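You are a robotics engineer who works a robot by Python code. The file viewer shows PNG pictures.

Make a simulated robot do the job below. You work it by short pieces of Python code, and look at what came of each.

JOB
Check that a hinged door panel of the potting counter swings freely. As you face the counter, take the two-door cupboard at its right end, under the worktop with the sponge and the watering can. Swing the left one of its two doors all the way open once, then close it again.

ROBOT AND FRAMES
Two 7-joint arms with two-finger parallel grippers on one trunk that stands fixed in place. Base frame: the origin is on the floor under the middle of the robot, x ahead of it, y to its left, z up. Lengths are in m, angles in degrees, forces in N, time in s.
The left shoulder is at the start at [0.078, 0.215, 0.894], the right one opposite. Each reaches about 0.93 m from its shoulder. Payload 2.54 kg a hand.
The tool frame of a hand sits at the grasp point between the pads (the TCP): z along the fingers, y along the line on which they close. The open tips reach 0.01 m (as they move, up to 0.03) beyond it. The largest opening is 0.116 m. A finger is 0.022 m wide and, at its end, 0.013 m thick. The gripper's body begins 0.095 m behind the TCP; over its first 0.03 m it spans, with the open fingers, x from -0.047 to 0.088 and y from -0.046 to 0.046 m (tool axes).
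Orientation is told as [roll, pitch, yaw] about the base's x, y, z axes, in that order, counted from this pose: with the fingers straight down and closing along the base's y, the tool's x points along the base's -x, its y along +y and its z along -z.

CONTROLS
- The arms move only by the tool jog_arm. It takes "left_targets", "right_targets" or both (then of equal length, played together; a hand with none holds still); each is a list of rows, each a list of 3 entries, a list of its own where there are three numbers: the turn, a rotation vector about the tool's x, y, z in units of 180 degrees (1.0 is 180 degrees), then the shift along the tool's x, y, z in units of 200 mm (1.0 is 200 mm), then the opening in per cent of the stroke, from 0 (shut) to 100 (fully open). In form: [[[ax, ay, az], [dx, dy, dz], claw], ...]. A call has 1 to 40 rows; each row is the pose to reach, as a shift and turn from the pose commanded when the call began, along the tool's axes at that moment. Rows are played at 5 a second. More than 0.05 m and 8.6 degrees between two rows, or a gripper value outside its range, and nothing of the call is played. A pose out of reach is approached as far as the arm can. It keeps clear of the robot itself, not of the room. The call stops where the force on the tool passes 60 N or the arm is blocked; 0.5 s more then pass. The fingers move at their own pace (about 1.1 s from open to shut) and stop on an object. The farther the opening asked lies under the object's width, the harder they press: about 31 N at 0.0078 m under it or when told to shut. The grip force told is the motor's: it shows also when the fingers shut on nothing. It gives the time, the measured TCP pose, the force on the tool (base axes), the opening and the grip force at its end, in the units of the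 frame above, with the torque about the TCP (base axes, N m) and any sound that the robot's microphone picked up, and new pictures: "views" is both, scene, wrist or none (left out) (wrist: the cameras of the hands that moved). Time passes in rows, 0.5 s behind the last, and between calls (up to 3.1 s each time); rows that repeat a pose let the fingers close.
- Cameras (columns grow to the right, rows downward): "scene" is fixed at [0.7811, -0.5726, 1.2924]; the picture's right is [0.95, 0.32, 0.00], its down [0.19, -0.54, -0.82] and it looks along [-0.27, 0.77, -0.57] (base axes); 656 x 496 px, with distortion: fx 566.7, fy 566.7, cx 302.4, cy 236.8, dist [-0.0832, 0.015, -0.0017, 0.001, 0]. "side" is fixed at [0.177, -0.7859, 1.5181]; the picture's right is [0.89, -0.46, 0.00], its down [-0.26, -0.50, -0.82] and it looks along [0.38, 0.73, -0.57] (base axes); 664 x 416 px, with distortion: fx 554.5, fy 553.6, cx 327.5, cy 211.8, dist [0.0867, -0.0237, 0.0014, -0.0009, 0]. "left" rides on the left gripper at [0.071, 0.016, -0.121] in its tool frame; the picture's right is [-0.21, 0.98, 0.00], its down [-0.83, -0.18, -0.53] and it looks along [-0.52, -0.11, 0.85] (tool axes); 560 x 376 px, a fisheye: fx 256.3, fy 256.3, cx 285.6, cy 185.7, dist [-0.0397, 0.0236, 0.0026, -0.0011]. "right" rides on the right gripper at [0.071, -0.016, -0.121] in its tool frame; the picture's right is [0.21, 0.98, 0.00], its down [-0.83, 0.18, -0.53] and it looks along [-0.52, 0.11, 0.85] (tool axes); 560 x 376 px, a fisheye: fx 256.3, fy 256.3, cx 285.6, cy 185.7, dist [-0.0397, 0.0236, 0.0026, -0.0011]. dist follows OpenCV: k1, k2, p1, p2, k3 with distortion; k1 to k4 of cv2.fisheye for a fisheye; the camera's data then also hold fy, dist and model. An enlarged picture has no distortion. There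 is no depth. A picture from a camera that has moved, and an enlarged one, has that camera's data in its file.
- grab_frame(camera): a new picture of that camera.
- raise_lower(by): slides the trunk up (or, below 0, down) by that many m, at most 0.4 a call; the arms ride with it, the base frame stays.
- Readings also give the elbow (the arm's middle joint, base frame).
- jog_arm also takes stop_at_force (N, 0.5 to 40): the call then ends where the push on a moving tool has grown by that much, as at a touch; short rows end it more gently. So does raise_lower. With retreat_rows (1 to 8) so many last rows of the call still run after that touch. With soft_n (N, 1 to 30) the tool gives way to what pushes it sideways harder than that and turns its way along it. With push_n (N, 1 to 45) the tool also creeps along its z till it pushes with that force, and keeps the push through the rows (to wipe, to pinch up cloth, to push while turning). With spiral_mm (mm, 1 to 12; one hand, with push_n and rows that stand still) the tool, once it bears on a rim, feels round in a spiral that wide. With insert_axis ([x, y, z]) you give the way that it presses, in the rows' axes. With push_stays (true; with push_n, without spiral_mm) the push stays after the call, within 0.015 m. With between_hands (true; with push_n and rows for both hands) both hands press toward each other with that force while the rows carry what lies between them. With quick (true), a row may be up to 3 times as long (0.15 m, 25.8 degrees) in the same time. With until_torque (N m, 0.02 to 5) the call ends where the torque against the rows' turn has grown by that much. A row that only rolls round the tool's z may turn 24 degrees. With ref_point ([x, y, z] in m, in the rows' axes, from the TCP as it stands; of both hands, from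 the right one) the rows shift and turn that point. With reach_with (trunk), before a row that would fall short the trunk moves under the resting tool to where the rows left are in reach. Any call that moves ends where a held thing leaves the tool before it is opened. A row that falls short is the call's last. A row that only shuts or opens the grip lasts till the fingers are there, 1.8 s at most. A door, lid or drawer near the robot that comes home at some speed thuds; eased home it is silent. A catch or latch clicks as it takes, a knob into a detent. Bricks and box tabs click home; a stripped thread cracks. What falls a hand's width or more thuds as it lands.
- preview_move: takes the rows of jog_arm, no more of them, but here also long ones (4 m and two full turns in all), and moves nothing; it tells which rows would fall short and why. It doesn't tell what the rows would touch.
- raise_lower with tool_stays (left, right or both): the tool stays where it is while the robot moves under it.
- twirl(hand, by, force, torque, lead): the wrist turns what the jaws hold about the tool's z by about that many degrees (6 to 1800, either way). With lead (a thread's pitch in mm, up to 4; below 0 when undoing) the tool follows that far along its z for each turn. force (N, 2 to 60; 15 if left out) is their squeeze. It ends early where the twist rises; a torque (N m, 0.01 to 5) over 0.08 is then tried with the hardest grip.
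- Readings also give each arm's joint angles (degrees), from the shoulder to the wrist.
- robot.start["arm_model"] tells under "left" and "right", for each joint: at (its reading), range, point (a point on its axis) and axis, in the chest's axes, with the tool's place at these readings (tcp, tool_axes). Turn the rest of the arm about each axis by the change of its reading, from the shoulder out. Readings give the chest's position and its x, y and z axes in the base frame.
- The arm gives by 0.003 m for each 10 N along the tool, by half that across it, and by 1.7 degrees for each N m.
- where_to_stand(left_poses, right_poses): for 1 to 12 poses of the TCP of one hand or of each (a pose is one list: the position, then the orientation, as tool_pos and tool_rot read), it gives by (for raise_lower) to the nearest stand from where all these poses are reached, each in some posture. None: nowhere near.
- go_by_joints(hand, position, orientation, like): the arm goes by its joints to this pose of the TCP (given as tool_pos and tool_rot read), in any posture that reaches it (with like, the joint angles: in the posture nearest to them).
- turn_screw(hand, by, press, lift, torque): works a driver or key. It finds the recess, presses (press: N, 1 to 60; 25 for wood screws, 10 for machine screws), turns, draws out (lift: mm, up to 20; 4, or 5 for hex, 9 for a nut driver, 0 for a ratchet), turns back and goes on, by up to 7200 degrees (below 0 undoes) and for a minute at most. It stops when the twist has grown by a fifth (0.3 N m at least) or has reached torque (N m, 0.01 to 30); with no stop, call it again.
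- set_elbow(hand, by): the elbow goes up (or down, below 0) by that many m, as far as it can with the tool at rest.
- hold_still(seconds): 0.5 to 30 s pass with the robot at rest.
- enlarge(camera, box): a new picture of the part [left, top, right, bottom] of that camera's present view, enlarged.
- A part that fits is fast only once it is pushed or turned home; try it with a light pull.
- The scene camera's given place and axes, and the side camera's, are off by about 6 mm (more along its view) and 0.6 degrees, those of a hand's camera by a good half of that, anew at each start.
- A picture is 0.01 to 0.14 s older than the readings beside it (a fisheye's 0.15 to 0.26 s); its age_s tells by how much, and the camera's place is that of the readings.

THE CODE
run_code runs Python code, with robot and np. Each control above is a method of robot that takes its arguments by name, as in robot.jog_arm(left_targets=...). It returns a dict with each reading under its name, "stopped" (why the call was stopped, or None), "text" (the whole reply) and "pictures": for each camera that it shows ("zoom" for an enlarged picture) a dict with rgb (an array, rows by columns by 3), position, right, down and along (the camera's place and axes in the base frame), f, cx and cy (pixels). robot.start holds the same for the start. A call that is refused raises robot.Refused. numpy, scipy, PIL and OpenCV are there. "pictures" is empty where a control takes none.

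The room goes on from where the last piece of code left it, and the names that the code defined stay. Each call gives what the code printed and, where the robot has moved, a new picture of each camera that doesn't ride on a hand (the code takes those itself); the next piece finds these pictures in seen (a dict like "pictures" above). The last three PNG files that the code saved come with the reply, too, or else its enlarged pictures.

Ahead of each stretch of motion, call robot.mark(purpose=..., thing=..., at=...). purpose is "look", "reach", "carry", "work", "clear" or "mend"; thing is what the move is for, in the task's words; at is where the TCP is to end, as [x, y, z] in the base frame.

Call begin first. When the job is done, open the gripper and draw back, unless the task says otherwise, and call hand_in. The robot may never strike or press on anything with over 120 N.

Request:
begin()

```text
The code runs in /workdir/runs/start0.
time: 0.0
left_tool_pos: [0.4362, 0.2033, 0.94]
left_tool_rot: [-0.1, 0.0, 0.2]
left_force: [-0.3, 0.5, -0.1]
left_ft_torque: [-0.03, -0.03, 0.0]
left_opening: 0.1161
left_grip_force: 0.0
left_joint angles: [129.0, 49.7, -91.4, 104.3, 123.0, -110.2, 60.5]
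left_elbow: [0.2646, 0.4711, 1.0472]
right_tool_pos: [0.3061, -0.1322, 0.9357]
right_tool_rot: [0.0, -0.1, 0.0]
right_force: [1.0, -0.2, 0.2]
right_ft_torque: [-0.01, 0.01, 0.0]
right_opening: 0.1158
right_grip_force: 0.2
right_joint angles: [126.5, 45.5, -74.4, 122.5, -43.8, 107.7, -91.7]
right_elbow: [0.2833, -0.454, 1.0537]
trunk travel left (down, up): [-0.131, 0.159]
chest position: [0.048, 0.0003, 0.8944]
chest axes: [[1.0, 0.0, 0.0], [0.0, 1.0, 0.0], [0.0, 0.0, 1.0]]
at 0 s; pictures: scene, side
```

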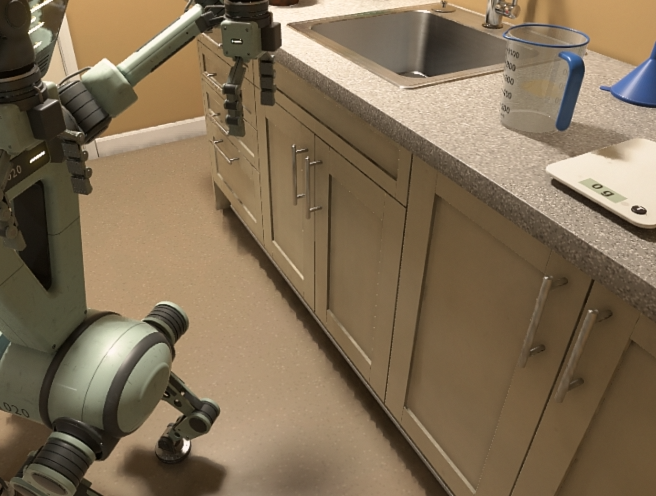

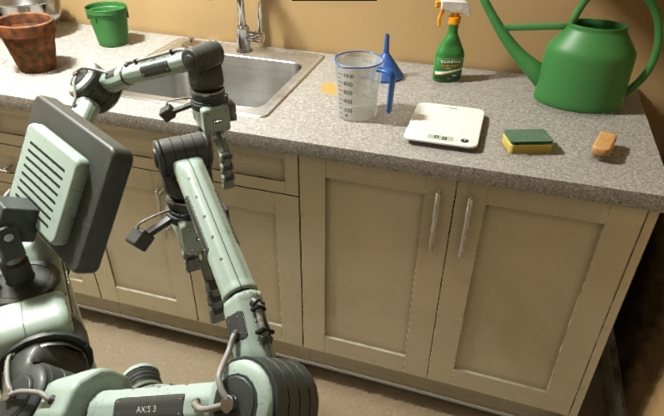

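```python
print(robot.start.keys())
for k,v in robot.start['pictures'].items():
    print(k,{a:(b if a!='rgb' else b.shape) for a,b in v.items()})
print(robot.start['arm_model'])
from PIL import Image
import cv2
def up(rgb,s,name):
    Image.fromarray(rgb).resize((rgb.shape[1]*s,rgb.shape[0]*s),Image.LANCZOS).save(name)
up(robot.start['pictures']['scene']['rgb'],2,'scene.png')
up(robot.start['pictures']['side']['rgb'],2,'side.png')
l=robot.grab_frame(camera='left'); r=robot.grab_frame(camera='right')
Image.fromarray(np.vstack([l['pictures']['left']['rgb'],r['pictures']['right']['rgb']])).save('wrists.png')
print({a:(b if a!='rgb' else b.shape) for a,b in r['pictures']['right'].items()})
```

```text
dict_keys(['stopped', 'text', 'time', 'left_tool_pos', 'left_tool_rot', 'left_force', 'left_ft_torque', 'left_opening', 'left_grip_force', 'left_joint angles', 'left_elbow', 'right_tool_pos', 'right_tool_rot', 'right_force', 'right_ft_torque', 'right_opening', 'right_grip_force', 'right_joint angles', 'right_elbow', 'trunk travel left (down, up)', 'chest position', 'chest axes', 'pictures', 'arm_model'])
scene {'position': array([ 0.7811, -0.5726,  1.2924]), 'right': array([0.9458, 0.3249, 0.    ]), 'down': array([ 0.1865, -0.5431, -0.8187]), 'along': array([-0.266 ,  0.7743, -0.5742]), 'f': 566.7, 'cx': 302.4, 'cy': 236.8, 'fy': 566.7, 'dist': array([-0.0832,  0.015 , -0.0017,  0.001 ,  0.    ]), 'model': 'radial', 'age_s': 0.035, 'rgb': (496, 656, 3)}
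right {'position': array([ 0.234 , -0.1482,  1.0552]), 'right': array([-2.146e-01,  9.767e-01, -2.000e-04]), 'down': array([0.8258, 0.1816, 0.5339]), 'along': array([ 0.5215,  0.1144, -0.8455]), 'f': 256.3, 'cx': 285.6, 'cy': 185.7, 'fy': 256.3, 'dist': array([-0.0397,  0.0236,  0.0026, -0.0011]), 'model': 'fisheye', 'age_s': 0.178, 'rgb': (376, 560, 3)}
left {'position': array([0.3663, 0.2189, 1.0592]), 'right': array([ 2.124e-01,  9.771e-01, -1.000e-04]), 'down': array([ 0.8262, -0.1795,  0.5341]), 'along': array([ 0.5218, -0.1136, -0.8455]), 'f': 256.3, 'cx': 285.6, 'cy': 185.7, 'fy': 256.3, 'dist': array([-0.0397,  0.0236,  0.0026, -0.0011]), 'model': 'fisheye', 'age_s': 0.239, 'rgb': (376, 560, 3)}
side {'position': array([ 0.177 , -0.7859,  1.5181]), 'right': array([ 0.8893, -0.4574,  0.    ]), 'down': array([-0.2594, -0.5044, -0.8236]), 'along': array([ 0.3767,  0.7324, -0.5672]), 'f': 554.5, 'cx': 327.5, 'cy': 211.8, 'fy': 553.6, 'dist': array([ 0.0867, -0.0237,  0.0014, -0.0009,  0.    ]), 'model': 'radial', 'age_s': 0.032, 'rgb': (416, 664, 3)}
{'left': {'at': [129.04, 49.69, -91.36, 104.25, 122.96, -110.23, 60.46], 'range': [[-66.0, 170.0], [-23.0, 147.0], [-147.0, 147.0], [2.0, 144.0], [-164.0, 164.0], [-115.0, 115.0], [-172.0, 172.0]], 'point': [[0.03, 0.1506, 0.0], [0.03, 0.215, 0.0], [0.0828, 0.2951, 0.0428], [0.218, 0.469, 0.1518], [0.2813, 0.3919, 0.1998], [0.3887, 0.2036, 0.2801], [0.3887, 0.2035, 0.2251]], 'axis': [[0.0, -1.0, 0.0], [-0.6299, 0.0, 0.7767], [-0.5025, -0.7626, -0.4075], [0.6157, 0.0153, -0.7879], [-0.4646, 0.8146, -0.3472], [-0.869, -0.4949, 0.0018], [0.0009, 0.0022, 1.0]], 'slides': [False, False, False, False, False, False, False], 'tcp': [0.3885, 0.2031, 0.0451], 'tool_axes': [[-1.0, -0.002, 0.0009], [-0.002, 1.0, -0.0022], [-0.0009,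 -0.0022, -1.0]]}, 'right': {'at': [126.54, 45.53, -74.37, 122.49, -43.78, 107.66, -91.68], 'range': [[-66.0, 170.0], [-23.0, 147.0], [-147.0, 147.0], [2.0, 144.0], [-164.0, 164.0], [-115.0, 115.0], [-172.0, 172.0]], 'point': [[0.03, -0.1506, 0.0], [0.03, -0.215, 0.0], [0.0891, -0.2899, 0.0438], [0.2348, -0.4513, 0.1585], [0.2516, -0.3524, 0.2053], [0.2581, -0.1322, 0.2755], [0.2581, -0.1322, 0.2205]], 'axis': [[0.0, -1.0, 0.0], [0.5954, 0.0, -0.8035], [0.5629, -0.7136, 0.4171], [-0.7278, -0.1888, 0.6593], [0.0281, 0.9524, 0.3037], [-0.9996, 0.0294, 0.0], [0.0, 0.0003, -1.0]], 'slides': [False, False, False, False, False, False, False], 'tcp': [0.2581, -0.1322, 0.0405], 'tool_axes': [[-1.0, 0.0002, 0.0], [0.0002, 1.0, 0.0003], [0.0, 0.0003, -1.0]]}}
{'position': array([ 0.234 , -0.1482,  1.0552]), 'right': array([-2.146e-01,  9.767e-01, -2.000e-04]), 'down': array([0.8258, 0.1816, 0.5339]), 'along': array([ 0.5215,  0.1144, -0.8455]), 'f': 256.3, 'cx': 285.6, 'cy': 185.7, 'fy': 256.3, 'dist': array([-0.0397,  0.0236,  0.0026, -0.0011]), 'model': 'fisheye', 'age_s': 0.178, 'rgb': (376, 560, 3)}
at 0 s; pictures: scene.png, side.png, wrists.png
```

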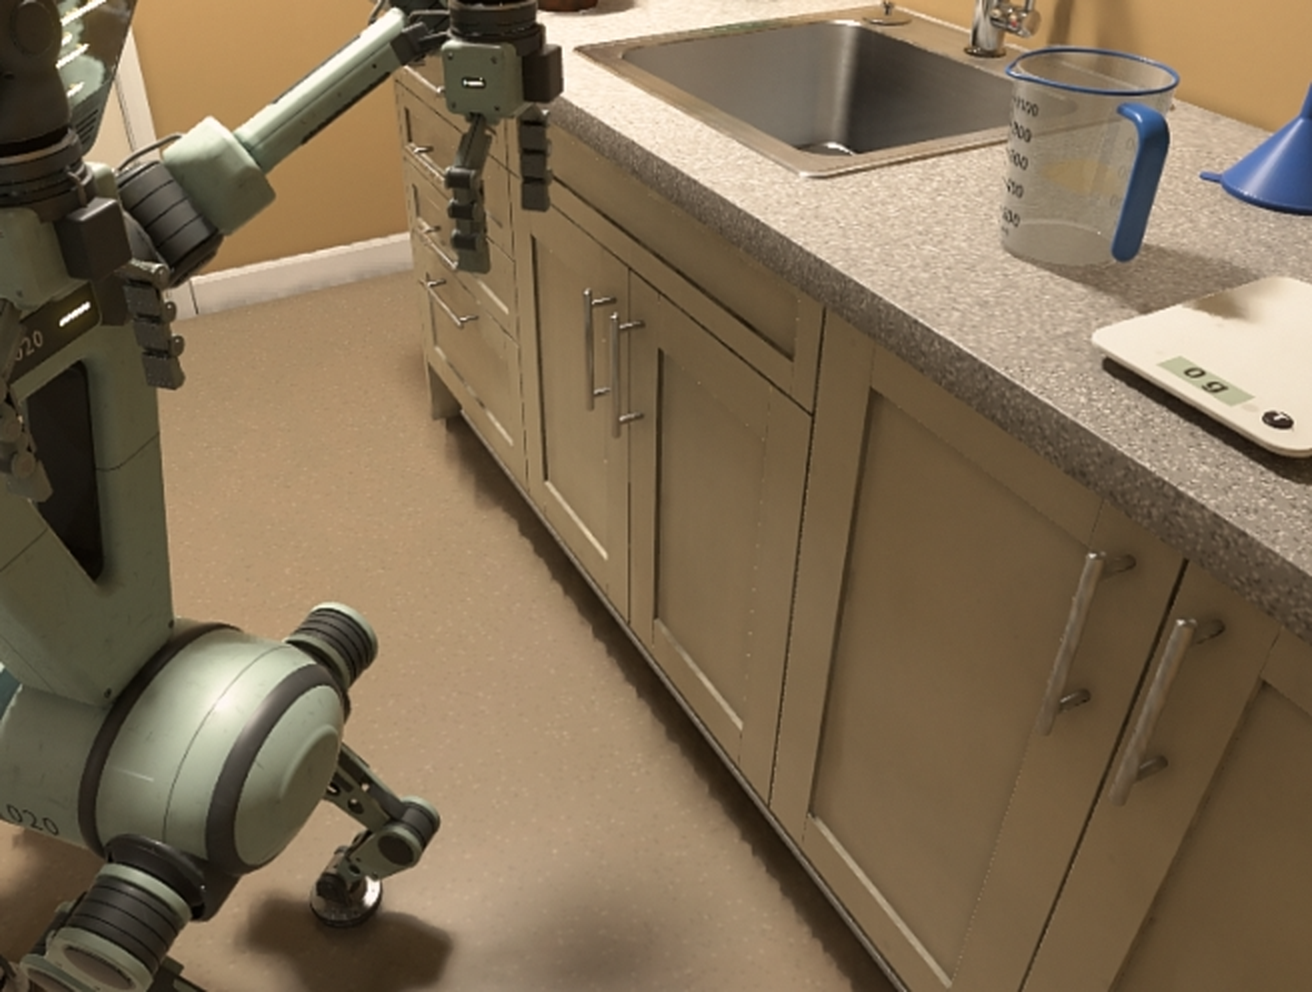

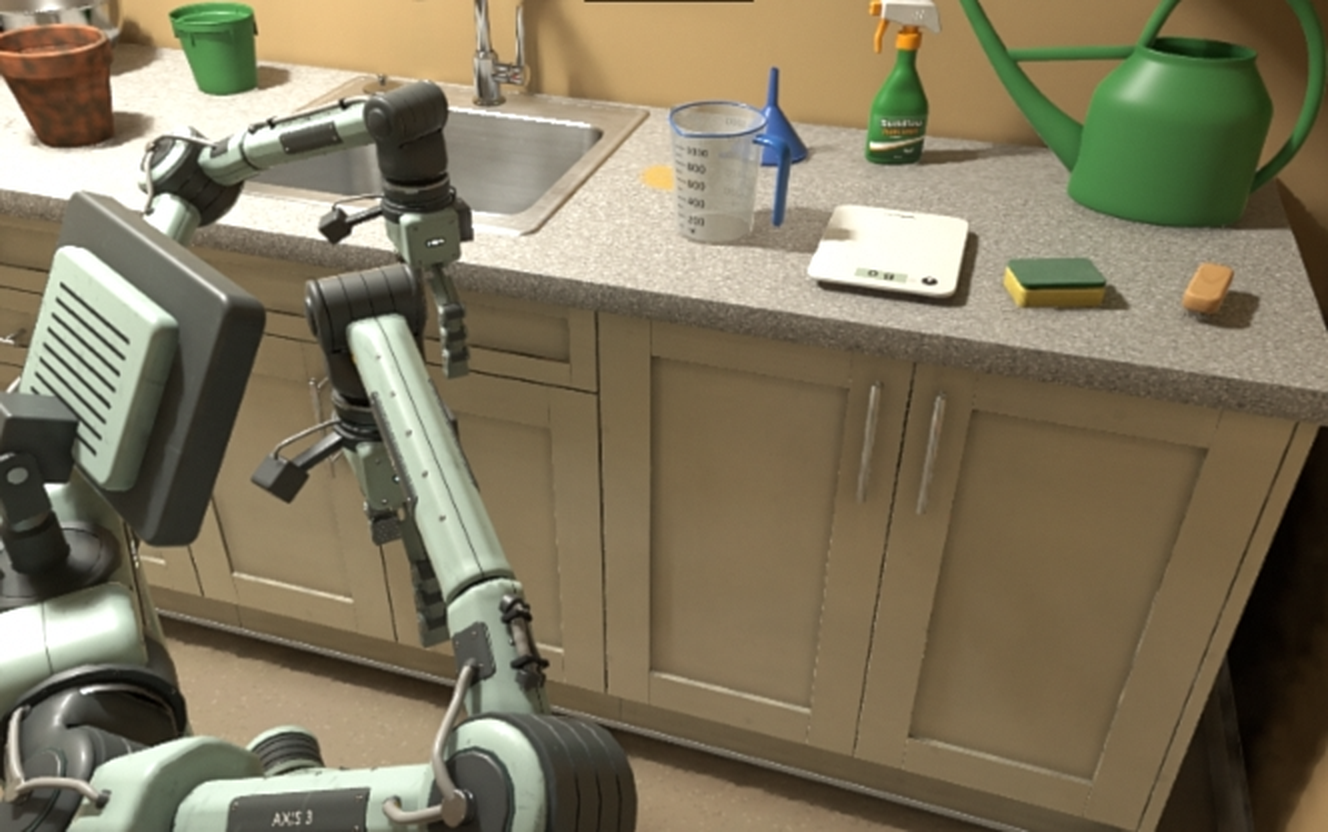

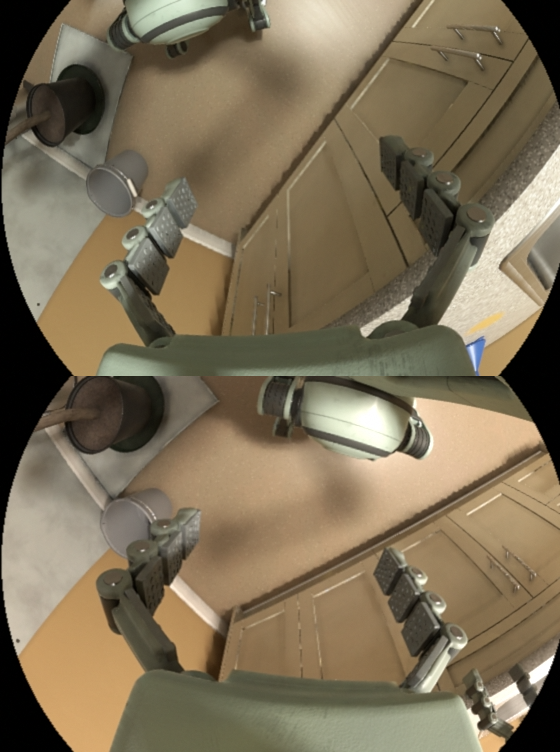

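```python
Z={}
def zoom(cam,box,name):
    z=robot.enlarge(camera=cam,box=box)['pictures']['zoom']
    Z[name]=z
    Image.fromarray(z['rgb']).save(name+'.png')
    print(name,{a:(b if a!='rgb' else b.shape) for a,b in z.items()})
    return z
zoom('scene',[490,255,630,415],'zs_h');
zoom('side',[405,170,505,270],'zd_h');
```

```text
zs_h {'position': array([ 0.7811, -0.5726,  1.2924]), 'right': array([0.9458, 0.3249, 0.    ]), 'down': array([ 0.1865, -0.5431, -0.8187]), 'along': array([-0.266 ,  0.7743, -0.5742]), 'f': 1705.5, 'cx': -467.3, 'cy': -55.8, 'age_s': 0.035, 'rgb': (502, 656, 3)}
zd_h {'position': array([ 0.177 , -0.7859,  1.5181]), 'right': array([ 0.8893, -0.4574,  0.    ]), 'down': array([-0.2594, -0.5044, -0.8236]), 'along': array([ 0.3767,  0.7324, -0.5672]), 'f': 2302.5, 'cx': -194.4, 'cy': 173.6, 'age_s': 0.032, 'rgb': (415, 664, 3)}
at 0 s; pictures: zs_h.png, zd_h.png
```

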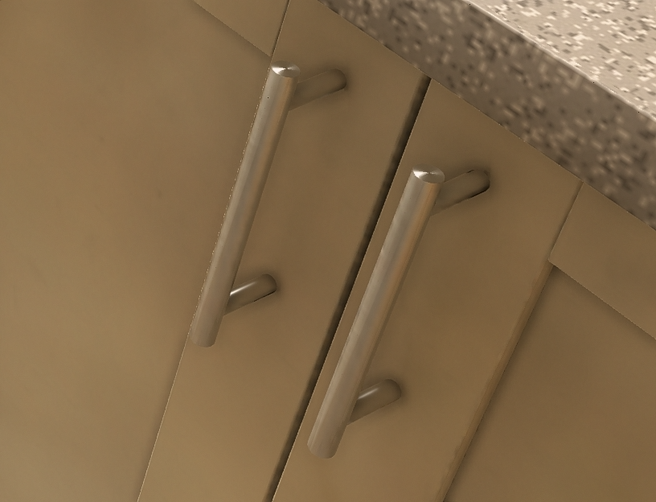

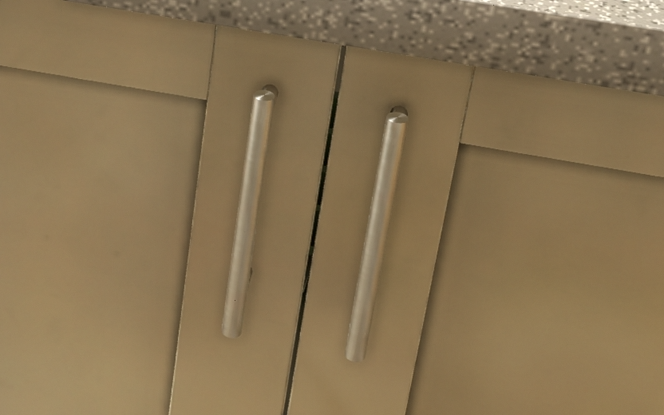

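```python
def ray(c,u,v):
    if 'dist' in c and c.get('model')=='fisheye':
        K=np.array([[c['f'],0,c['cx']],[0,c['fy'],c['cy']],[0,0,1]])
        x,y=cv2.fisheye.undistortPoints(np.array([[[u,v]]],float),K,np.array(c['dist'],float))[0,0]
    elif 'dist' in c:
        K=np.array([[c['f'],0,c['cx']],[0,c['fy'],c['cy']],[0,0,1]])
        x,y=cv2.undistortPoints(np.array([[[u,v]]],float),K,np.array(c['dist'],float))[0,0]
    else:
        x,y=(u-c['cx'])/c['f'],(v-c['cy'])/c['f']
    d=x*np.array(c['right'])+y*np.array(c['down'])+np.array(c['along'])
    return np.array(c['position'],float),d/np.linalg.norm(d)
def proj(c,P):
    P=np.atleast_2d(np.array(P,float))-c['position']
    Q=np.stack([P@c['right'],P@c['down'],P@c['along']],1)
    K=np.array([[c['f'],0,c['cx']],[0,c.get('fy',c['f']),c['cy']],[0,0,1]])
    if c.get('model')=='fisheye':
        return cv2.fisheye.projectPoints(Q[None],np.zeros(3),np.zeros(3),K,np.array(c['dist'],float))[0][0]
    return cv2.projectPoints(Q,np.zeros(3),np.zeros(3),K,np.array(c.get('dist',np.zeros(5)),float))[0][:,0]
def tri(*rs):
    A=np.zeros((3,3));b=np.zeros(3)
    for o,d in rs:
        M=np.eye(3)-np.outer(d,d);A+=M;b+=M@o
    p=np.linalg.solve(A,b)
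    return p,[float(np.linalg.norm(np.cross(p-o,d))) for o,d in rs]
np.set_printoptions(precision=4,suppress=True)
for n,a,b in [('Ltop',(285,71),(264,94)),('Lbot',(202,341),(231,333)),('Rtop',(428,176),(397,117)),('Rbot',(321,451),(354,357))]:
    print(n,tri(ray(Z['zs_h'],*a),ray(Z['zd_h'],*b)))
zoom('scene',[360,130,500,250],'zs_top');
zoom('side',[270,140,370,210],'zd_top');
zoom('side',[280,320,450,400],'zd_bot');
```

```text
Ltop (array([0.9006, 0.0627, 0.8284]), [0.0033274282238155454, 0.003327428223815622])
Lbot (array([0.9046, 0.0696, 0.6531]), [0.004314592081069614, 0.004314592081069705])
Rtop (array([0.9532, 0.0123, 0.8272]), [0.003854692705912175, 0.003854692705912217])
Rbot (array([0.9579, 0.0195, 0.6512]), [0.00468330973250855, 0.004683309732508435])
zs_top {'position': array([ 0.7811, -0.5726,  1.2924]), 'right': array([0.9458, 0.3249, 0.    ]), 'down': array([ 0.1865, -0.5431, -0.8187]), 'along': array([-0.266 ,  0.7743, -0.5742]), 'f': 2343.2, 'cx': -204.5, 'cy': 445.8, 'age_s': 0.035, 'rgb': (502, 656, 3)}
zd_top {'position': array([ 0.177 , -0.7859,  1.5181]), 'right': array([ 0.8893, -0.4574,  0.    ]), 'down': array([-0.2594, -0.5044, -0.8236]), 'along': array([ 0.3767,  0.7324, -0.5672]), 'f': 3284.0, 'cx': 376.1, 'cy': 425.4, 'age_s': 0.032, 'rgb': (415, 664, 3)}
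zd_bot {'position': array([ 0.177 , -0.7859,  1.5181]), 'right': array([ 0.8893, -0.4574,  0.    ]), 'down': array([-0.2594, -0.5044, -0.8236]), 'along': array([ 0.3767,  0.7324, -0.5672]), 'f': 2180.1, 'cx': 185.6, 'cy': -370.4, 'age_s': 0.032, 'rgb': (415, 664, 3)}
at 0 s; pictures: zs_top.png, zd_top.png, zd_bot.png
```

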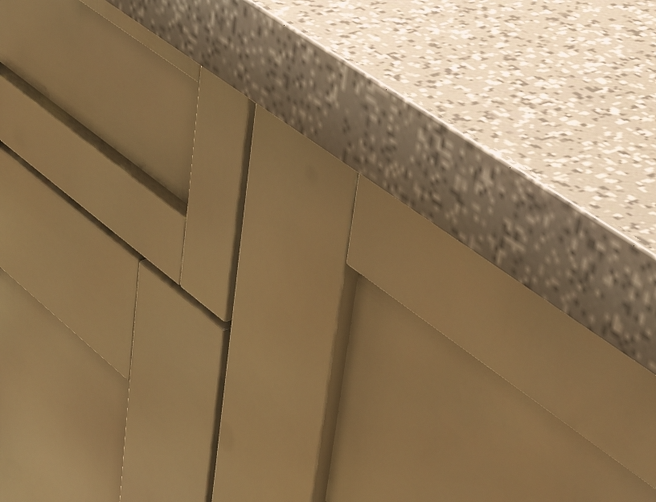

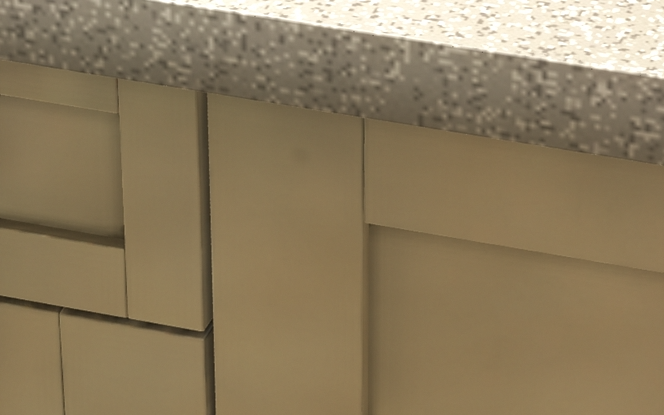

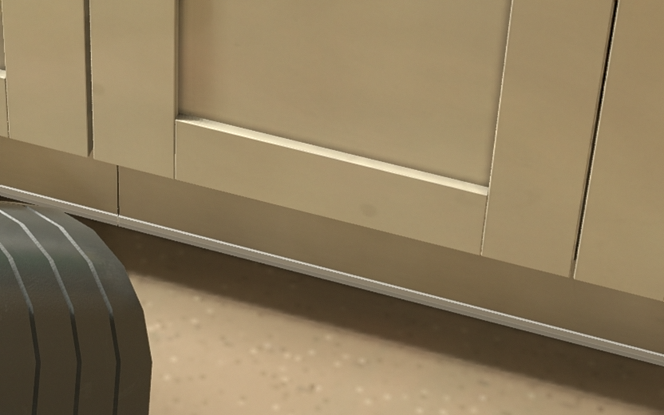

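```python
zoom('scene',[350,370,520,496],'zs_bot');
zoom('scene',[0,280,280,496],'zs_base');
zoom('side',[480,170,664,416],'zd_right');
```

```text
zs_bot {'position': array([ 0.7811, -0.5726,  1.2924]), 'right': array([0.9458, 0.3249, 0.    ]), 'down': array([ 0.1865, -0.5431, -0.8187]), 'along': array([-0.266 ,  0.7743, -0.5742]), 'f': 2108.6, 'cx': -178.1, 'cy': -496.7, 'age_s': 0.035, 'rgb': (502, 656, 3)}
zs_base {'position': array([ 0.7811, -0.5726,  1.2924]), 'right': array([0.9458, 0.3249, 0.    ]), 'down': array([ 0.1865, -0.5431, -0.8187]), 'along': array([-0.266 ,  0.7743, -0.5742]), 'f': 1245.4, 'cx': 700.3, 'cy': -95.1, 'age_s': 0.035, 'rgb': (502, 656, 3)}
zd_right {'position': array([ 0.177 , -0.7859,  1.5181]), 'right': array([ 0.8893, -0.4574,  0.    ]), 'down': array([-0.2594, -0.5044, -0.8236]), 'along': array([ 0.3767,  0.7324, -0.5672]), 'f': 948.6, 'cx': 89.4, 'cy': 71.2, 'age_s': 0.032, 'rgb': (415, 664, 3)}
at 0 s; pictures: zs_bot.png, zs_base.png, zd_right.png
```

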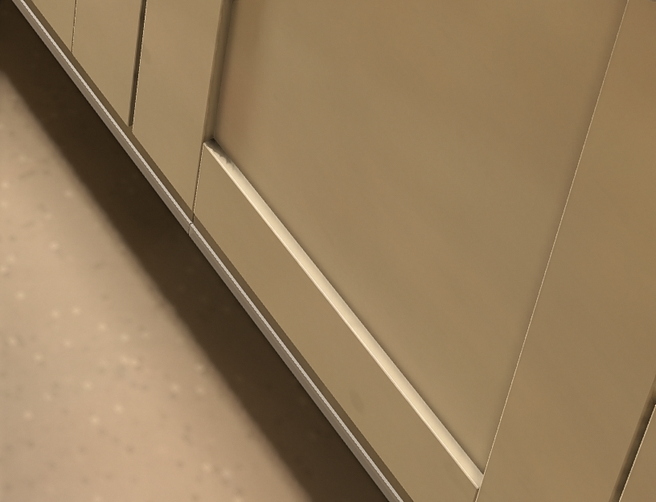

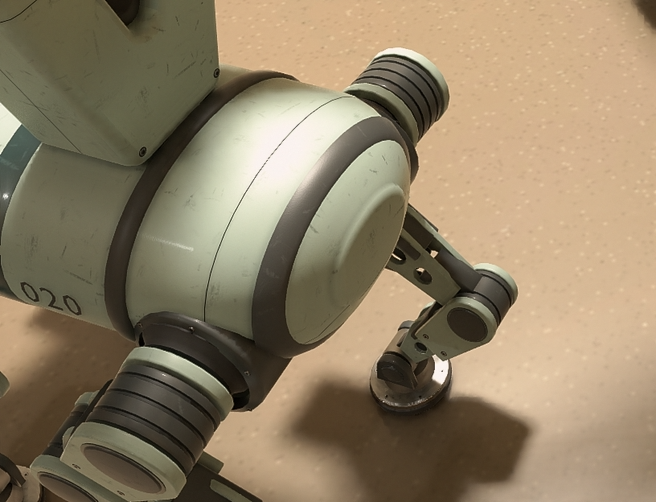

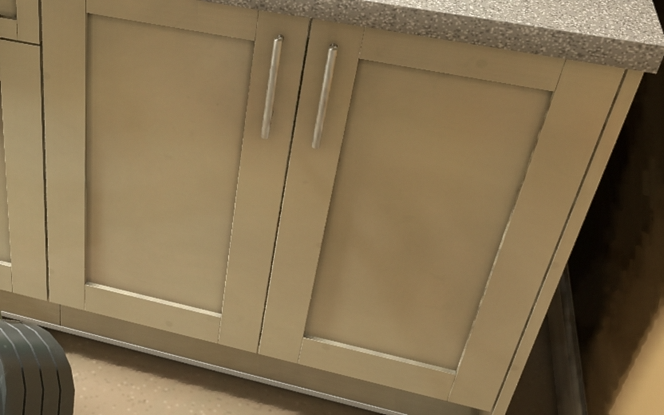

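```python
obs={
'Ltop':[('zs_h',285,71),('zd_h',264,94)],
'Lbot':[('zs_h',202,341),('zd_h',231,333)],
'Rtop':[('zs_h',428,176),('zd_h',397,117)],
'Rbot':[('zs_h',321,451),('zd_h',354,357)],
'pTL':[('zs_top',346,264),('zd_top',365,223)],
'pBL':[('zs_bot',204,142),('zd_bot',176,120)],
'pBR':[('zs_bot',478,489),('zd_bot',487,195)],
'dBL':[('zs_bot',133,131),('zd_bot',93,158)],
'drawerBR':[('zs_top',224,321),('zd_top',204,331)],
'RpTL':[('zs_h',549,261),('zd_h',460,143)],
}
for n,o in obs.items():
    print(n,tri(*[ray(Z[a],u,v) for a,u,v in o]))
zoom('scene',[200,0,320,150],'zs_lh');
zoom('side',[170,80,270,200],'zd_lh');
zoom('left',[200,240,340,350],'zl_h');
```

```text
Ltop (array([0.9006, 0.0627, 0.8284]), [0.0033274282238155454, 0.003327428223815622])
Lbot (array([0.9046, 0.0696, 0.6531]), [0.004314592081069614, 0.004314592081069705])
Rtop (array([0.9532, 0.0123, 0.8272]), [0.003854692705912175, 0.003854692705912217])
Rbot (array([0.9579, 0.0195, 0.6512]), [0.00468330973250855, 0.004683309732508435])
pTL (array([0.7243, 0.2892, 0.796 ]), [0.0030416250781471698, 0.003041625078147216])
pBL (array([0.7306, 0.3117, 0.1965]), [0.005399494346956274, 0.005399494346956475])
pBR (array([0.9143, 0.1375, 0.1888]), [0.005647610763510329, 0.005647610763510373])
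dBL (array([0.6801, 0.3654, 0.1234]), [0.004780294603206329, 0.004780294603206298])
drawerBR (array([0.6712, 0.3433, 0.7256]), [0.0030003078454334774, 0.003000307845433521])
RpTL (array([1.0074, 0.016 , 0.7927]), [0.00513385383870218, 0.005133853838702336])
zs_lh {'position': array([ 0.7811, -0.5726,  1.2924]), 'right': array([0.9458, 0.3249, 0.    ]), 'down': array([ 0.1865, -0.5431, -0.8187]), 'along': array([-0.266 ,  0.7743, -0.5742]), 'f': 1851.0, 'cx': 469.2, 'cy': 785.3, 'age_s': 0.035, 'rgb': (502, 656, 3)}
zd_lh {'position': array([ 0.177 , -0.7859,  1.5181]), 'right': array([ 0.8893, -0.4574,  0.    ]), 'down': array([-0.2594, -0.5044, -0.8236]), 'along': array([ 0.3767,  0.7324, -0.5672]), 'f': 1923.4, 'cx': 702.2, 'cy': 455.8, 'age_s': 0.032, 'rgb': (415, 664, 3)}
zl_h {'position': array([0.3663, 0.2189, 1.0592]), 'right': array([ 0.2124,  0.9771, -0.0001]), 'down': array([ 0.8262, -0.1795,  0.5341]), 'along': array([ 0.5218, -0.1136, -0.8455]), 'f': 832.8, 'cx': 346.4, 'cy': -142.4, 'age_s': 0.239, 'rgb': (560, 560, 3)}
at 0 s; pictures: zs_lh.png, zd_lh.png, zl_h.png
```

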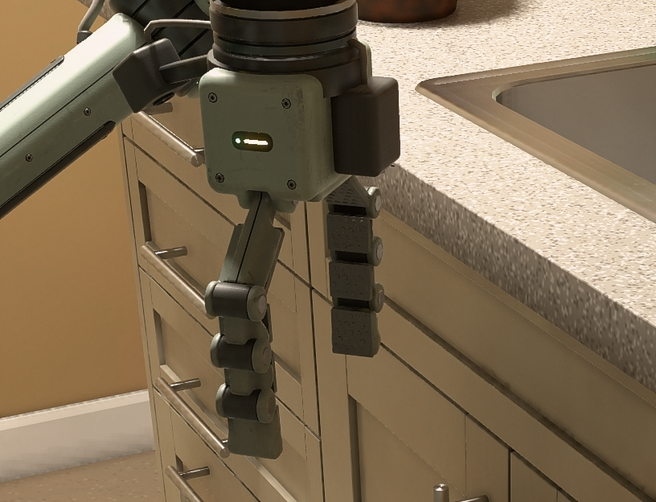

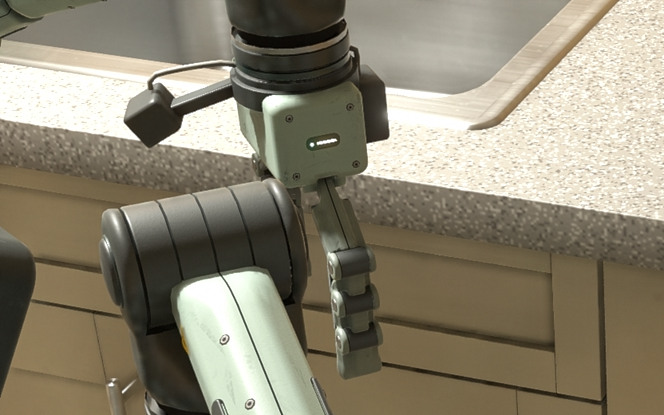

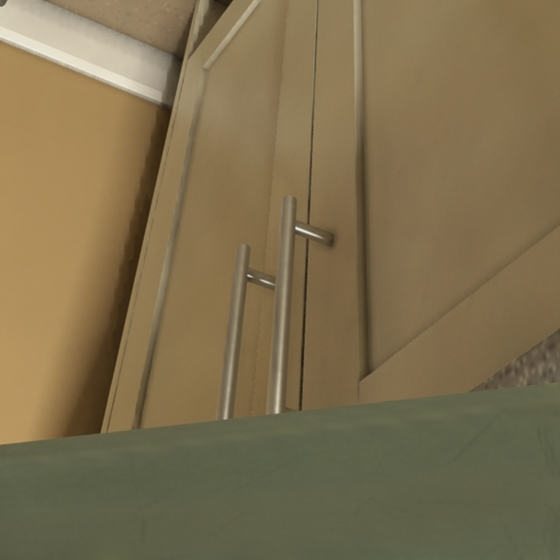

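```python
zoom('left',[260,110,400,250],'zl_b');
zoom('left',[330,190,460,320],'zl_t');
zoom('right',[280,160,400,280],'zr_b');
```

```text
zl_b {'position': array([0.3663, 0.2189, 1.0592]), 'right': array([ 0.2124,  0.9771, -0.0001]), 'down': array([ 0.8262, -0.1795,  0.5341]), 'along': array([ 0.5218, -0.1136, -0.8455]), 'f': 919.3, 'cx': 97.5, 'cy': 304.0, 'age_s': 0.239, 'rgb': (560, 560, 3)}
zl_t {'position': array([0.3663, 0.2189, 1.0592]), 'right': array([ 0.2124,  0.9771, -0.0001]), 'down': array([ 0.8262, -0.1795,  0.5341]), 'along': array([ 0.5218, -0.1136, -0.8455]), 'f': 728.3, 'cx': -127.7, 'cy': 9.1, 'age_s': 0.239, 'rgb': (560, 560, 3)}
zr_b {'position': array([ 0.234 , -0.1482,  1.0552]), 'right': array([-0.2146,  0.9767, -0.0002]), 'down': array([0.8258, 0.1816, 0.5339]), 'along': array([ 0.5215,  0.1144, -0.8455]), 'f': 1049.5, 'cx': 24.0, 'cy': 116.1, 'age_s': 0.178, 'rgb': (560, 560, 3)}
at 0 s; pictures: zl_b.png, zl_t.png, zr_b.png
```

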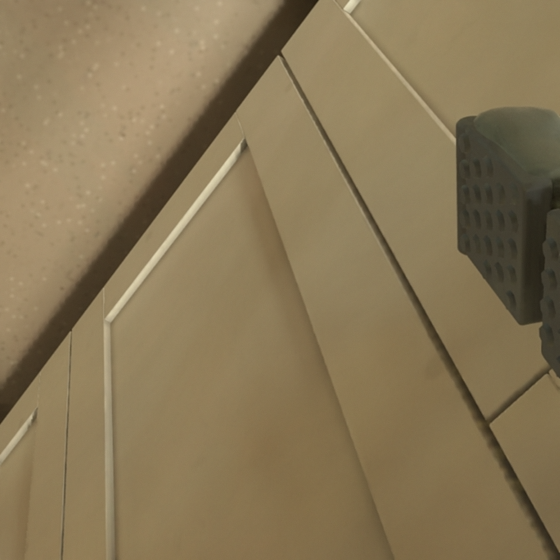

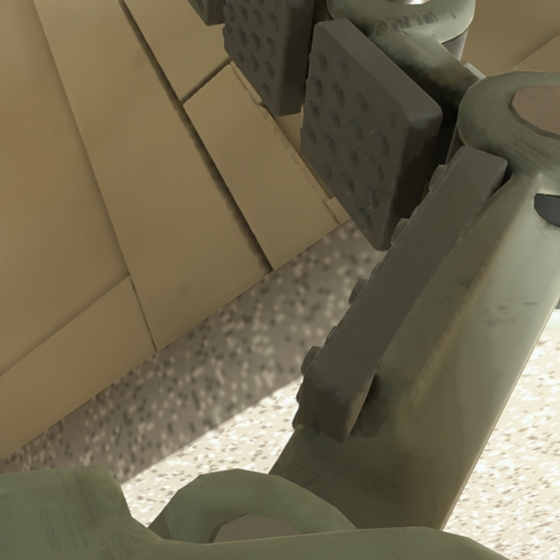

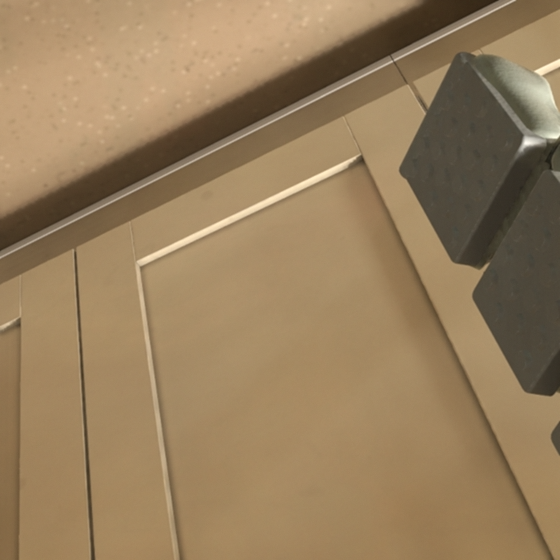

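```python
from scipy.optimize import least_squares
from scipy.spatial.transform import Rotation as Rot
obs['Lbot'].append(('zl_h',290,199)); obs['Rbot'].append(('zl_h',245,246))
obs['pTL'].append(('zl_t',130,276)); obs['pBL']+= [('zl_b',245,139),('zr_b',361,153)]
obs['pBR']+= [('zl_b',105,319),('zr_b',137,262)]
obs['dBL']+= [('zl_b',279,56),('zr_b',407,85)]
obs['dBR']=[('zl_b',71,332),('zr_b',76,249),('zd_bot',570,276)]
obs['pTR']=[('zl_h',359,381),('zd_h',206,99)]
obs['drawerBR'].append(('zl_t',185,103))
obs['postLb']=[('zs_h',267,285),('zl_h',331,239)]
obs['postLt']=[('zs_h',336,80)]
obs['ftip']=[('zs_lh',254,453),('zd_lh',360,374)]
obs['led']=[('zs_lh',239,141),('zd_lh',312,145)]
obs['ftip2']=[('zs_lh',354,353)]
camof=lambda n:{'zs':0,'zd':1,'zl':2,'zr':3}[n[:2]]
names=['ox','oy','yaw','W','s','zb','zpb','zpt','hu','hn','ht','hb','zdr','zp1','zp2','fz','lx','ly','lz']
x0=np.array([0.675,0.345,-43.5,0.395,0.07,0.125,0.195,0.795,0.035,0.035,0.828,0.653,0.726,0.67,0.81,0.93,0.43,0.16,1.06])
def model(x):
    p=dict(zip(names,x)); a=np.radians(p['yaw'])
    u=np.array([np.cos(a),np.sin(a),0]); n=np.array([np.sin(a),-np.cos(a),0]); O=np.array([p['ox'],p['oy'],0])
    P=lambda uu,nn,z:O+uu*u+nn*n+np.array([0,0,z])
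    W,s,g=p['W'],p['s'],0.003
    return dict(Ltop=P(W-p['hu'],p['hn'],p['ht']),Lbot=P(W-p['hu'],p['hn'],p['hb']),Rtop=P(W+g+p['hu'],p['hn'],p['ht']),Rbot=P(W+g+p['hu'],p['hn'],p['hb']),
      pTL=P(s,0,p['zpt']),pTR=P(W-s,0,p['zpt']),pBL=P(s,0,p['zpb']),pBR=P(W-s,0,p['zpb']),dBL=P(0,0,p['zb']),dBR=P(W,0,p['zb']),drawerBR=P(-g,0,p['zdr']),RpTL=P(W+g+s,0,p['zpt']),
      postLb=P(W-p['hu'],0,p['zp1']),postLt=P(W-p['hu'],0,p['zp2']),
      ftip=np.array([0.4364,0.2033-0.058-0.008,p['fz']]),ftip2=np.array([0.436,0.2033+0.058+0.002,p['fz']]),led=np.array([p['lx'],p['ly'],p['lz']]))
def corr(c,d):
    R=Rot.from_rotvec(d[3:]).as_matrix(); c=dict(c)
    c['position']=c['position']+d[:3]
    for k in('right','down','along'): c[k]=R@c[k]
    return c
def res(x,verb=False):
    M=model(x[:len(names)]); D=x[len(names):].reshape(4,6); r=[]
    for n,o in obs.items():
        for a,u,v in o:
            e=proj(corr(Z[a],D[camof(a)]),M[n])[0]-[u,v]
            if verb: print(n,a,e)
            r+=list(e/(4 if n.startswith('ftip') else 1.5))
    for i in range(4):
        k=1 if i<2 else .6
        r+=list(D[i,:3]/(0.005*k))+list(D[i,3:]/(np.radians(0.45)*k))
    return np.array(r)
S=least_squares(res,np.r_[x0,np.zeros(24)],x_scale='jac')
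sd=np.sqrt(np.diag(np.linalg.inv(S.jac.T@S.jac)))
for n,v,s in zip(names,S.x,sd): print(n,round(v,4),round(s,4))
D=S.x[len(names):].reshape(4,6);print(D[:,:3],np.degrees(D[:,3:]));res(S.x,True);M=model(S.x[:len(names)]);print(M)
```

```text
ox 0.6768 0.0016
oy 0.3377 0.0028
yaw -44.8628 0.171
W 0.3912 0.0017
s 0.0713 0.0004
zb 0.1528 0.0058
zpb 0.2207 0.0055
zpt 0.7954 0.003
hu 0.0351 0.0003
hn 0.037 0.0007
ht 0.8275 0.0029
hb 0.6591 0.0034
zdr 0.7257 0.0033
zp1 0.6793 0.0034
zp2 0.8078 0.003
fz 0.9296 0.0028
lx 0.4296 0.0014
ly 0.1636 0.0028
lz 1.0632 0.0025
[[ 0.0047  0.0005  0.0022]
 [ 0.0008  0.0011 -0.0033]
 [ 0.0007 -0.     -0.0015]
 [ 0.0004 -0.0016  0.0019]] [[-0.4401  0.7742 -0.3381]
 [ 0.0568 -0.2804 -0.0304]
 [ 0.0485  0.0951  0.1317]
 [-0.0422 -0.1254 -0.2473]]
Ltop zs_h [ 0.4208 -0.5168]
Ltop zd_h [-0.1581  1.4271]
Lbot zs_h [-0.1141 -0.112 ]
Lbot zd_h [0.1137 0.1501]
Lbot zl_h [ 0.4757 -0.6258]
Rtop zs_h [ 0.5031 -0.6836]
Rtop zd_h [0.268  0.4604]
Rbot zs_h [0.057  0.3782]
Rbot zd_h [ 0.7715 -0.1924]
Rbot zl_h [-1.1292  0.6504]
pTL zs_top [-0.983  -0.7871]
pTL zd_top [-0.7862 -0.2985]
pTL zl_t [ 0.6074 -1.9367]
pBL zs_bot [0.4193 1.6674]
pBL zd_bot [ 0.3621 -0.2322]
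pBL zl_b [-0.188 -0.343]
pBL zr_b [-0.6057  1.3211]
pBR zs_bot [-1.1638 -0.6567]
pBR zd_bot [-0.5757 -0.4514]
pBR zl_b [-0.1243  0.7847]
pBR zr_b [-0.5559  0.035 ]
dBL zs_bot [-0.5586 -0.631 ]
dBL zd_bot [ 0.0919 -0.2476]
dBL zl_b [ 0.4705 -0.1965]
dBL zr_b [ 1.6348 -1.1126]
drawerBR zs_top [0.9921 0.4727]
drawerBR zd_top [0.5052 0.1587]
drawerBR zl_t [-1.5237  1.7839]
RpTL zs_h [-1.6427  0.364 ]
RpTL zd_h [ 0.5742 -1.0004]
dBR zl_b [ 0.692  -1.1458]
dBR zr_b [-0.9698 -0.0138]
dBR zd_bot [0.4156 0.2135]
pTR zl_h [0.7643 1.0033]
pTR zd_h [-1.8474  0.276 ]
postLb zs_h [1.5896 0.2775]
postLb zl_h [ 0.2407 -0.2952]
postLt zs_h [0.8129 0.2705]
ftip zs_lh [0.0042 0.8019]
ftip zd_lh [ 3.3699 -0.6779]
led zs_lh [-0.0555  0.1737]
led zd_lh [ 0.0008 -0.2369]
ftip2 zs_lh [-0.2103 -0.6148]
{'Ltop': array([0.9031, 0.0602, 0.8275]), 'Lbot': array([0.9031, 0.0602, 0.6591]), 'Rtop': array([0.9549, 0.0086, 0.8275]), 'Rbot': array([0.9549, 0.0086, 0.6591]), 'pTL': array([0.7274, 0.2874, 0.7954]), 'pTR': array([0.9035, 0.1121, 0.7954]), 'pBL': array([0.7274, 0.2874, 0.2207]), 'pBR': array([0.9035, 0.1121, 0.2207]), 'dBL': array([0.6768, 0.3377, 0.1528]), 'dBR': array([0.9541, 0.0617, 0.1528]), 'drawerBR': array([0.6747, 0.3398, 0.7257]), 'RpTL': array([1.0068, 0.0093, 0.7954]), 'postLb': array([0.9292, 0.0865, 0.6793]), 'postLt': array([0.9292, 0.0865, 0.8078]), 'ftip': array([0.4364, 0.1373, 0.9296]), 'ftip2': array([0.436 , 0.2633, 0.9296]), 'led': array([0.4296, 0.1636, 1.0632])}
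at 0 s; pictures: none, as the robot has not moved
```

```python
p=dict(zip(names,S.x)); a=np.radians(p['yaw'])
U=np.array([np.cos(a),np.sin(a),0]); N=np.array([np.sin(a),-np.cos(a),0]); O=np.array([p['ox'],p['oy'],0]); EZ=np.array([0,0,1.])
H0=(M['Ltop']+M['Lbot'])/2
R0=np.diag([-1.,1,-1])
def R_of(rpy): return Rot.from_euler('xyz',rpy,degrees=True).as_matrix()@R0
def rpy_of(R): return Rot.from_matrix(R@R0.T).as_euler('xyz',degrees=True)
def Rz(d): return Rot.from_euler('z',d,degrees=True).as_matrix()
def rows_from(P0,Ra,poses):
    return [[(Rot.from_matrix(Ra.T@R).as_rotvec()/np.pi).tolist(),(Ra.T@(P-P0)/0.2).tolist(),float(c)] for P,R,c in poses]
st=robot.start
P0=np.array(st['left_tool_pos']);Ra=R_of(st['left_tool_rot'])
def plan(yaw,pitch,angs,back=0.013,hinge=O):
    Rg=R_of([0,pitch,yaw]); zh=Rz(yaw)@np.array([1.,0,0]); Pg=H0-back*zh
    return [(hinge+Rz(-t)@(Pg-hinge),Rz(-t)@Rg,0) for t in angs]
for yaw,pitch in[(20,-90),(20,-75),(25,-75)]:
    arc=plan(yaw,pitch,np.arange(0,125,10))
    pre=(arc[0][0]-0.07*arc[0][1][:,2],arc[0][1],35)
    r=robot.preview_move(left_targets=rows_from(P0,Ra,[pre]+arc))
    print(yaw,pitch,r['text'])
zoom('left',[100,0,290,80],'zl_base');
zoom('right',[240,0,450,100],'zr_base');
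```

```text
20 -90 every row is in reach
20 -75 every row is in reach
25 -75 left hand would fall short: row 10 (row 10: joint 4 at its end (1 is at the shoulder); short by 0.021 m and 3.0 degrees; another posture of the arm reaches the last pose; with reach_with the robot looks for a place from which the rows are in reach)
zl_base {'position': array([0.3663, 0.2189, 1.0592]), 'right': array([ 0.2124,  0.9771, -0.0001]), 'down': array([ 0.8262, -0.1795,  0.5341]), 'along': array([ 0.5218, -0.1136, -0.8455]), 'f': 458.5, 'cx': 550.0, 'cy': 656.0, 'age_s': 0.239, 'rgb': (560, 560, 3)}
zr_base {'position': array([ 0.234 , -0.1482,  1.0552]), 'right': array([-0.2146,  0.9767, -0.0002]), 'down': array([0.8258, 0.1816, 0.5339]), 'along': array([ 0.5215,  0.1144, -0.8455]), 'f': 459.7, 'cx': 103.4, 'cy': 618.8, 'age_s': 0.178, 'rgb': (560, 560, 3)}
at 0 s; pictures: scene, side, zl_base.png, zr_base.png
```

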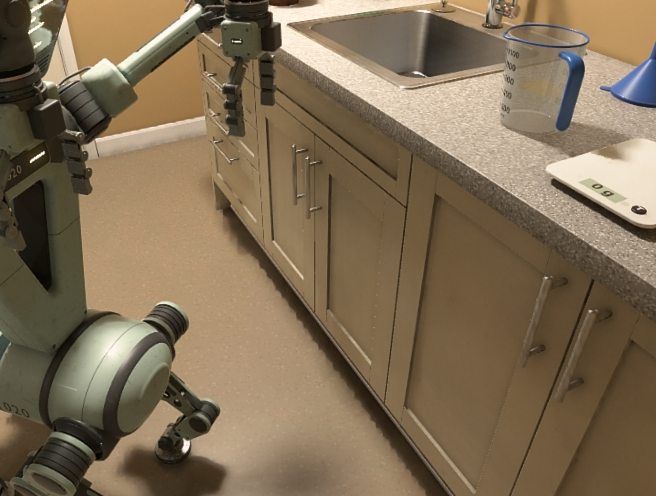

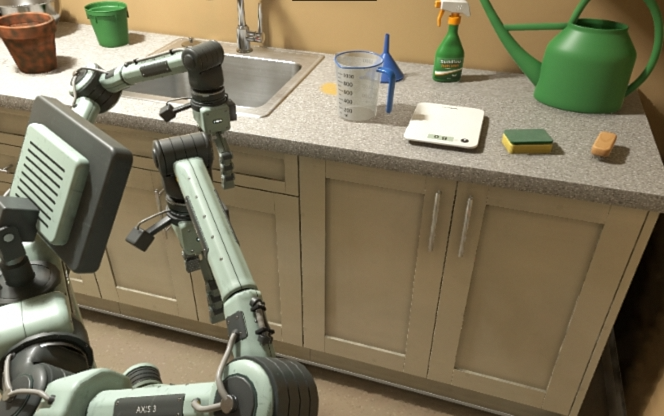

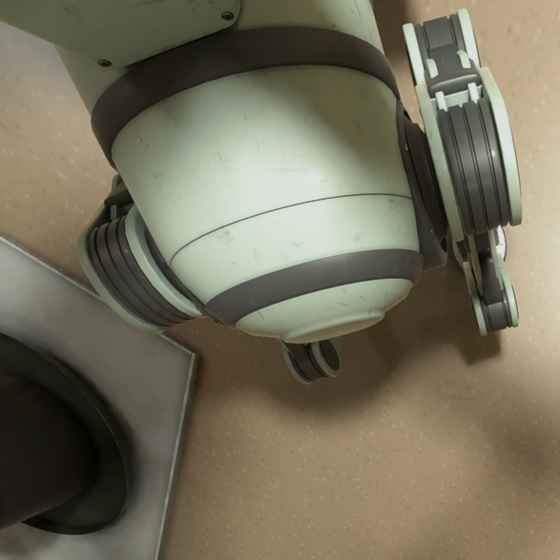

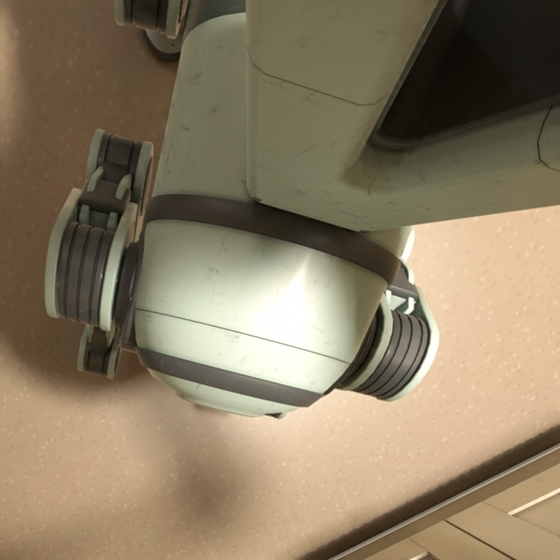

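```python
C=lambda n:corr(Z[n],D[camof(n)])
for n,o in {'knee':[('zs_base',500,283),('zl_base',499,322)],'hip':[('zs_base',435,90),('zl_base',500,226)],'nose':[('zs_base',375,238),('zl_base',338,337)]}.items():
    q,e=tri(*[ray(C(a),u,v) for a,u,v in o]); d=q-O
    print(n,q,e,'radius',np.hypot(*d[:2]),'door angle',np.degrees(np.arctan2(d@N,d@U)))
def approach(P0,Ra,Pe,Re,n,c0,c1,ctrl=None):
    out=[];rv=Rot.from_matrix(Re@Ra.T).as_rotvec()
    for i in range(1,n+1):
        t=i/n; s=0.5*t+0.5*(3*t*t-2*t**3)
        P=P0+(Pe-P0)*s if ctrl is None else (1-s)**2*P0+2*s*(1-s)*ctrl+s*s*Pe
        out.append((P,Rot.from_rotvec(rv*s).as_matrix()@Ra,c0+(c1-c0)*min(1,t*1.25)))
    return out
for yaw,pitch in[(10,-90),(15,-90),(20,-90),(25,-90),(15,-80),(20,-80)]:
    arc=plan(yaw,pitch,np.arange(0,125,6))
    Pe=arc[0][0]-0.07*arc[0][1][:,2]
    ap=approach(P0,Ra,Pe,arc[0][1],18,100,35,ctrl=Pe-0.15*arc[0][1][:,2])
    r=robot.preview_move(left_targets=rows_from(P0,Ra,ap+arc))
    print(yaw,pitch,r['text'])
print(r.keys())
```

```text
knee [0.2963 0.1574 0.2091] [0.0019580205696633594, 0.0019580205696632306] radius 0.4210949362155846 door angle 109.78306937382828
hip [0.2377 0.1947 0.438 ] [0.001242666838873681, 0.001242666838873704] radius 0.46175741873356435 door angle 117.10068688428467
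nose [0.2899 0.0008 0.4573] [0.0022217236144808582, 0.002221723614480931] radius 0.5129799469229993 door angle 94.09266502676496
10 -90 every row is in reach
15 -90 every row is in reach
20 -90 every row is in reach
25 -90 every row is in reach
15 -80 every row is in reach
20 -80 every row is in reach
dict_keys(['stopped', 'text', 'every row is in reach', 'pictures'])
at 0 s; pictures: scene, side
```

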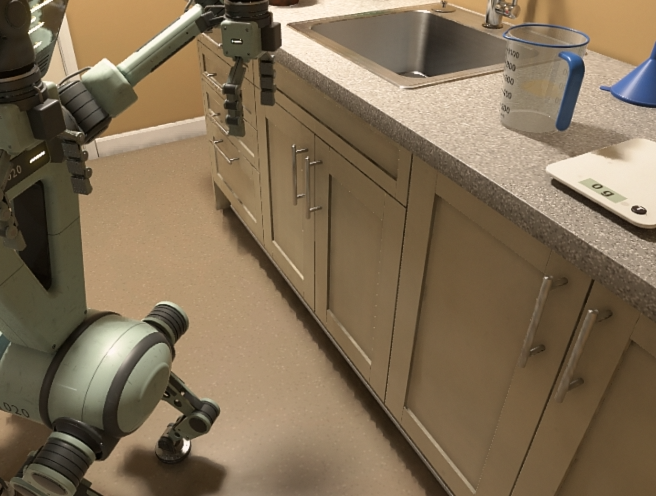

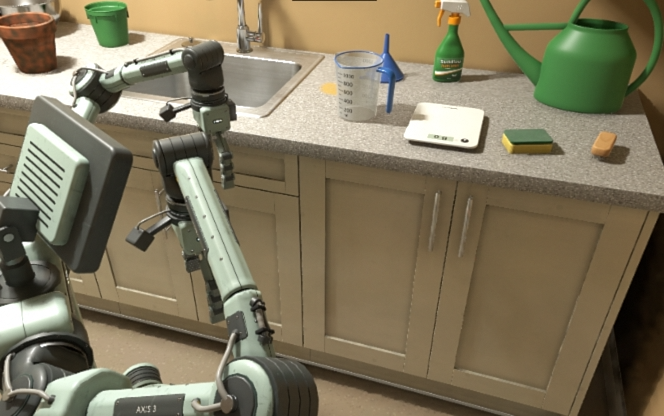

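```python
YAW=20
Pg,Rg,_=plan(YAW,-90,[0])[0]
Pe=Pg-0.06*Rg[:,2]
ap=approach(P0,Ra,Pe,Rg,18,100,36,ctrl=Pe-0.15*Rg[:,2])
def show(r):
    print({k:r[k] for k in r if k.startswith('left') or k in('stopped','time','chest position','right_tool_pos')}); 
robot.mark(purpose='reach',thing='handle of the left door of the right-end cupboard',at=Pg.tolist())
r=robot.jog_arm(left_targets=rows_from(P0,Ra,ap),views='wrist')
print(r['text'])
Pc,Rc=Pe,Rg
w=r['pictures']['left'];up(w['rgb'],2,'w.png')
print(proj(w,[M['Ltop'],M['Lbot'],H0]))
```

```text
time: 4.2
left_tool_pos: [0.8359, 0.0353, 0.7423]
left_tool_rot: [-3.8, -90.0, 23.9]
left_force: [0.2, 0.1, 0.2]
left_ft_torque: [-0.02, 0.07, 0.0]
left_opening: 0.0436
left_grip_force: 0.0
left_joint angles: [91.8, -0.8, -124.1, 60.5, 13.4, -77.3, 119.0]
left_elbow: [0.4292, 0.1953, 0.898]
right_tool_pos: [0.306, -0.1322, 0.9357]
right_tool_rot: [0.0, -0.1, 0.0]
right_force: [-0.2, 0.0, 0.3]
right_ft_torque: [-0.02, -0.01, -0.01]
right_opening: 0.1158
right_grip_force: 0.1
right_joint angles: [126.2, 45.7, -74.5, 123.0, -44.1, 107.3, -91.6]
right_elbow: [0.2827, -0.4502, 1.0558]
left joints allow a turn about the tool's z of: [300.0, -100.0]
trunk travel left (down, up): [-0.131, 0.159]
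chest position: [0.047, 0.0001, 0.8972]
chest axes: [[1.0, 0.0, 0.0001], [0.0, 1.0, 0.0], [-0.0001, 0.0, 1.0]]
[[305.0378 215.5247]
 [261.2781  32.0599]
 [286.4256 134.8099]]
at 4 s; pictures: scene, side, w.png
```

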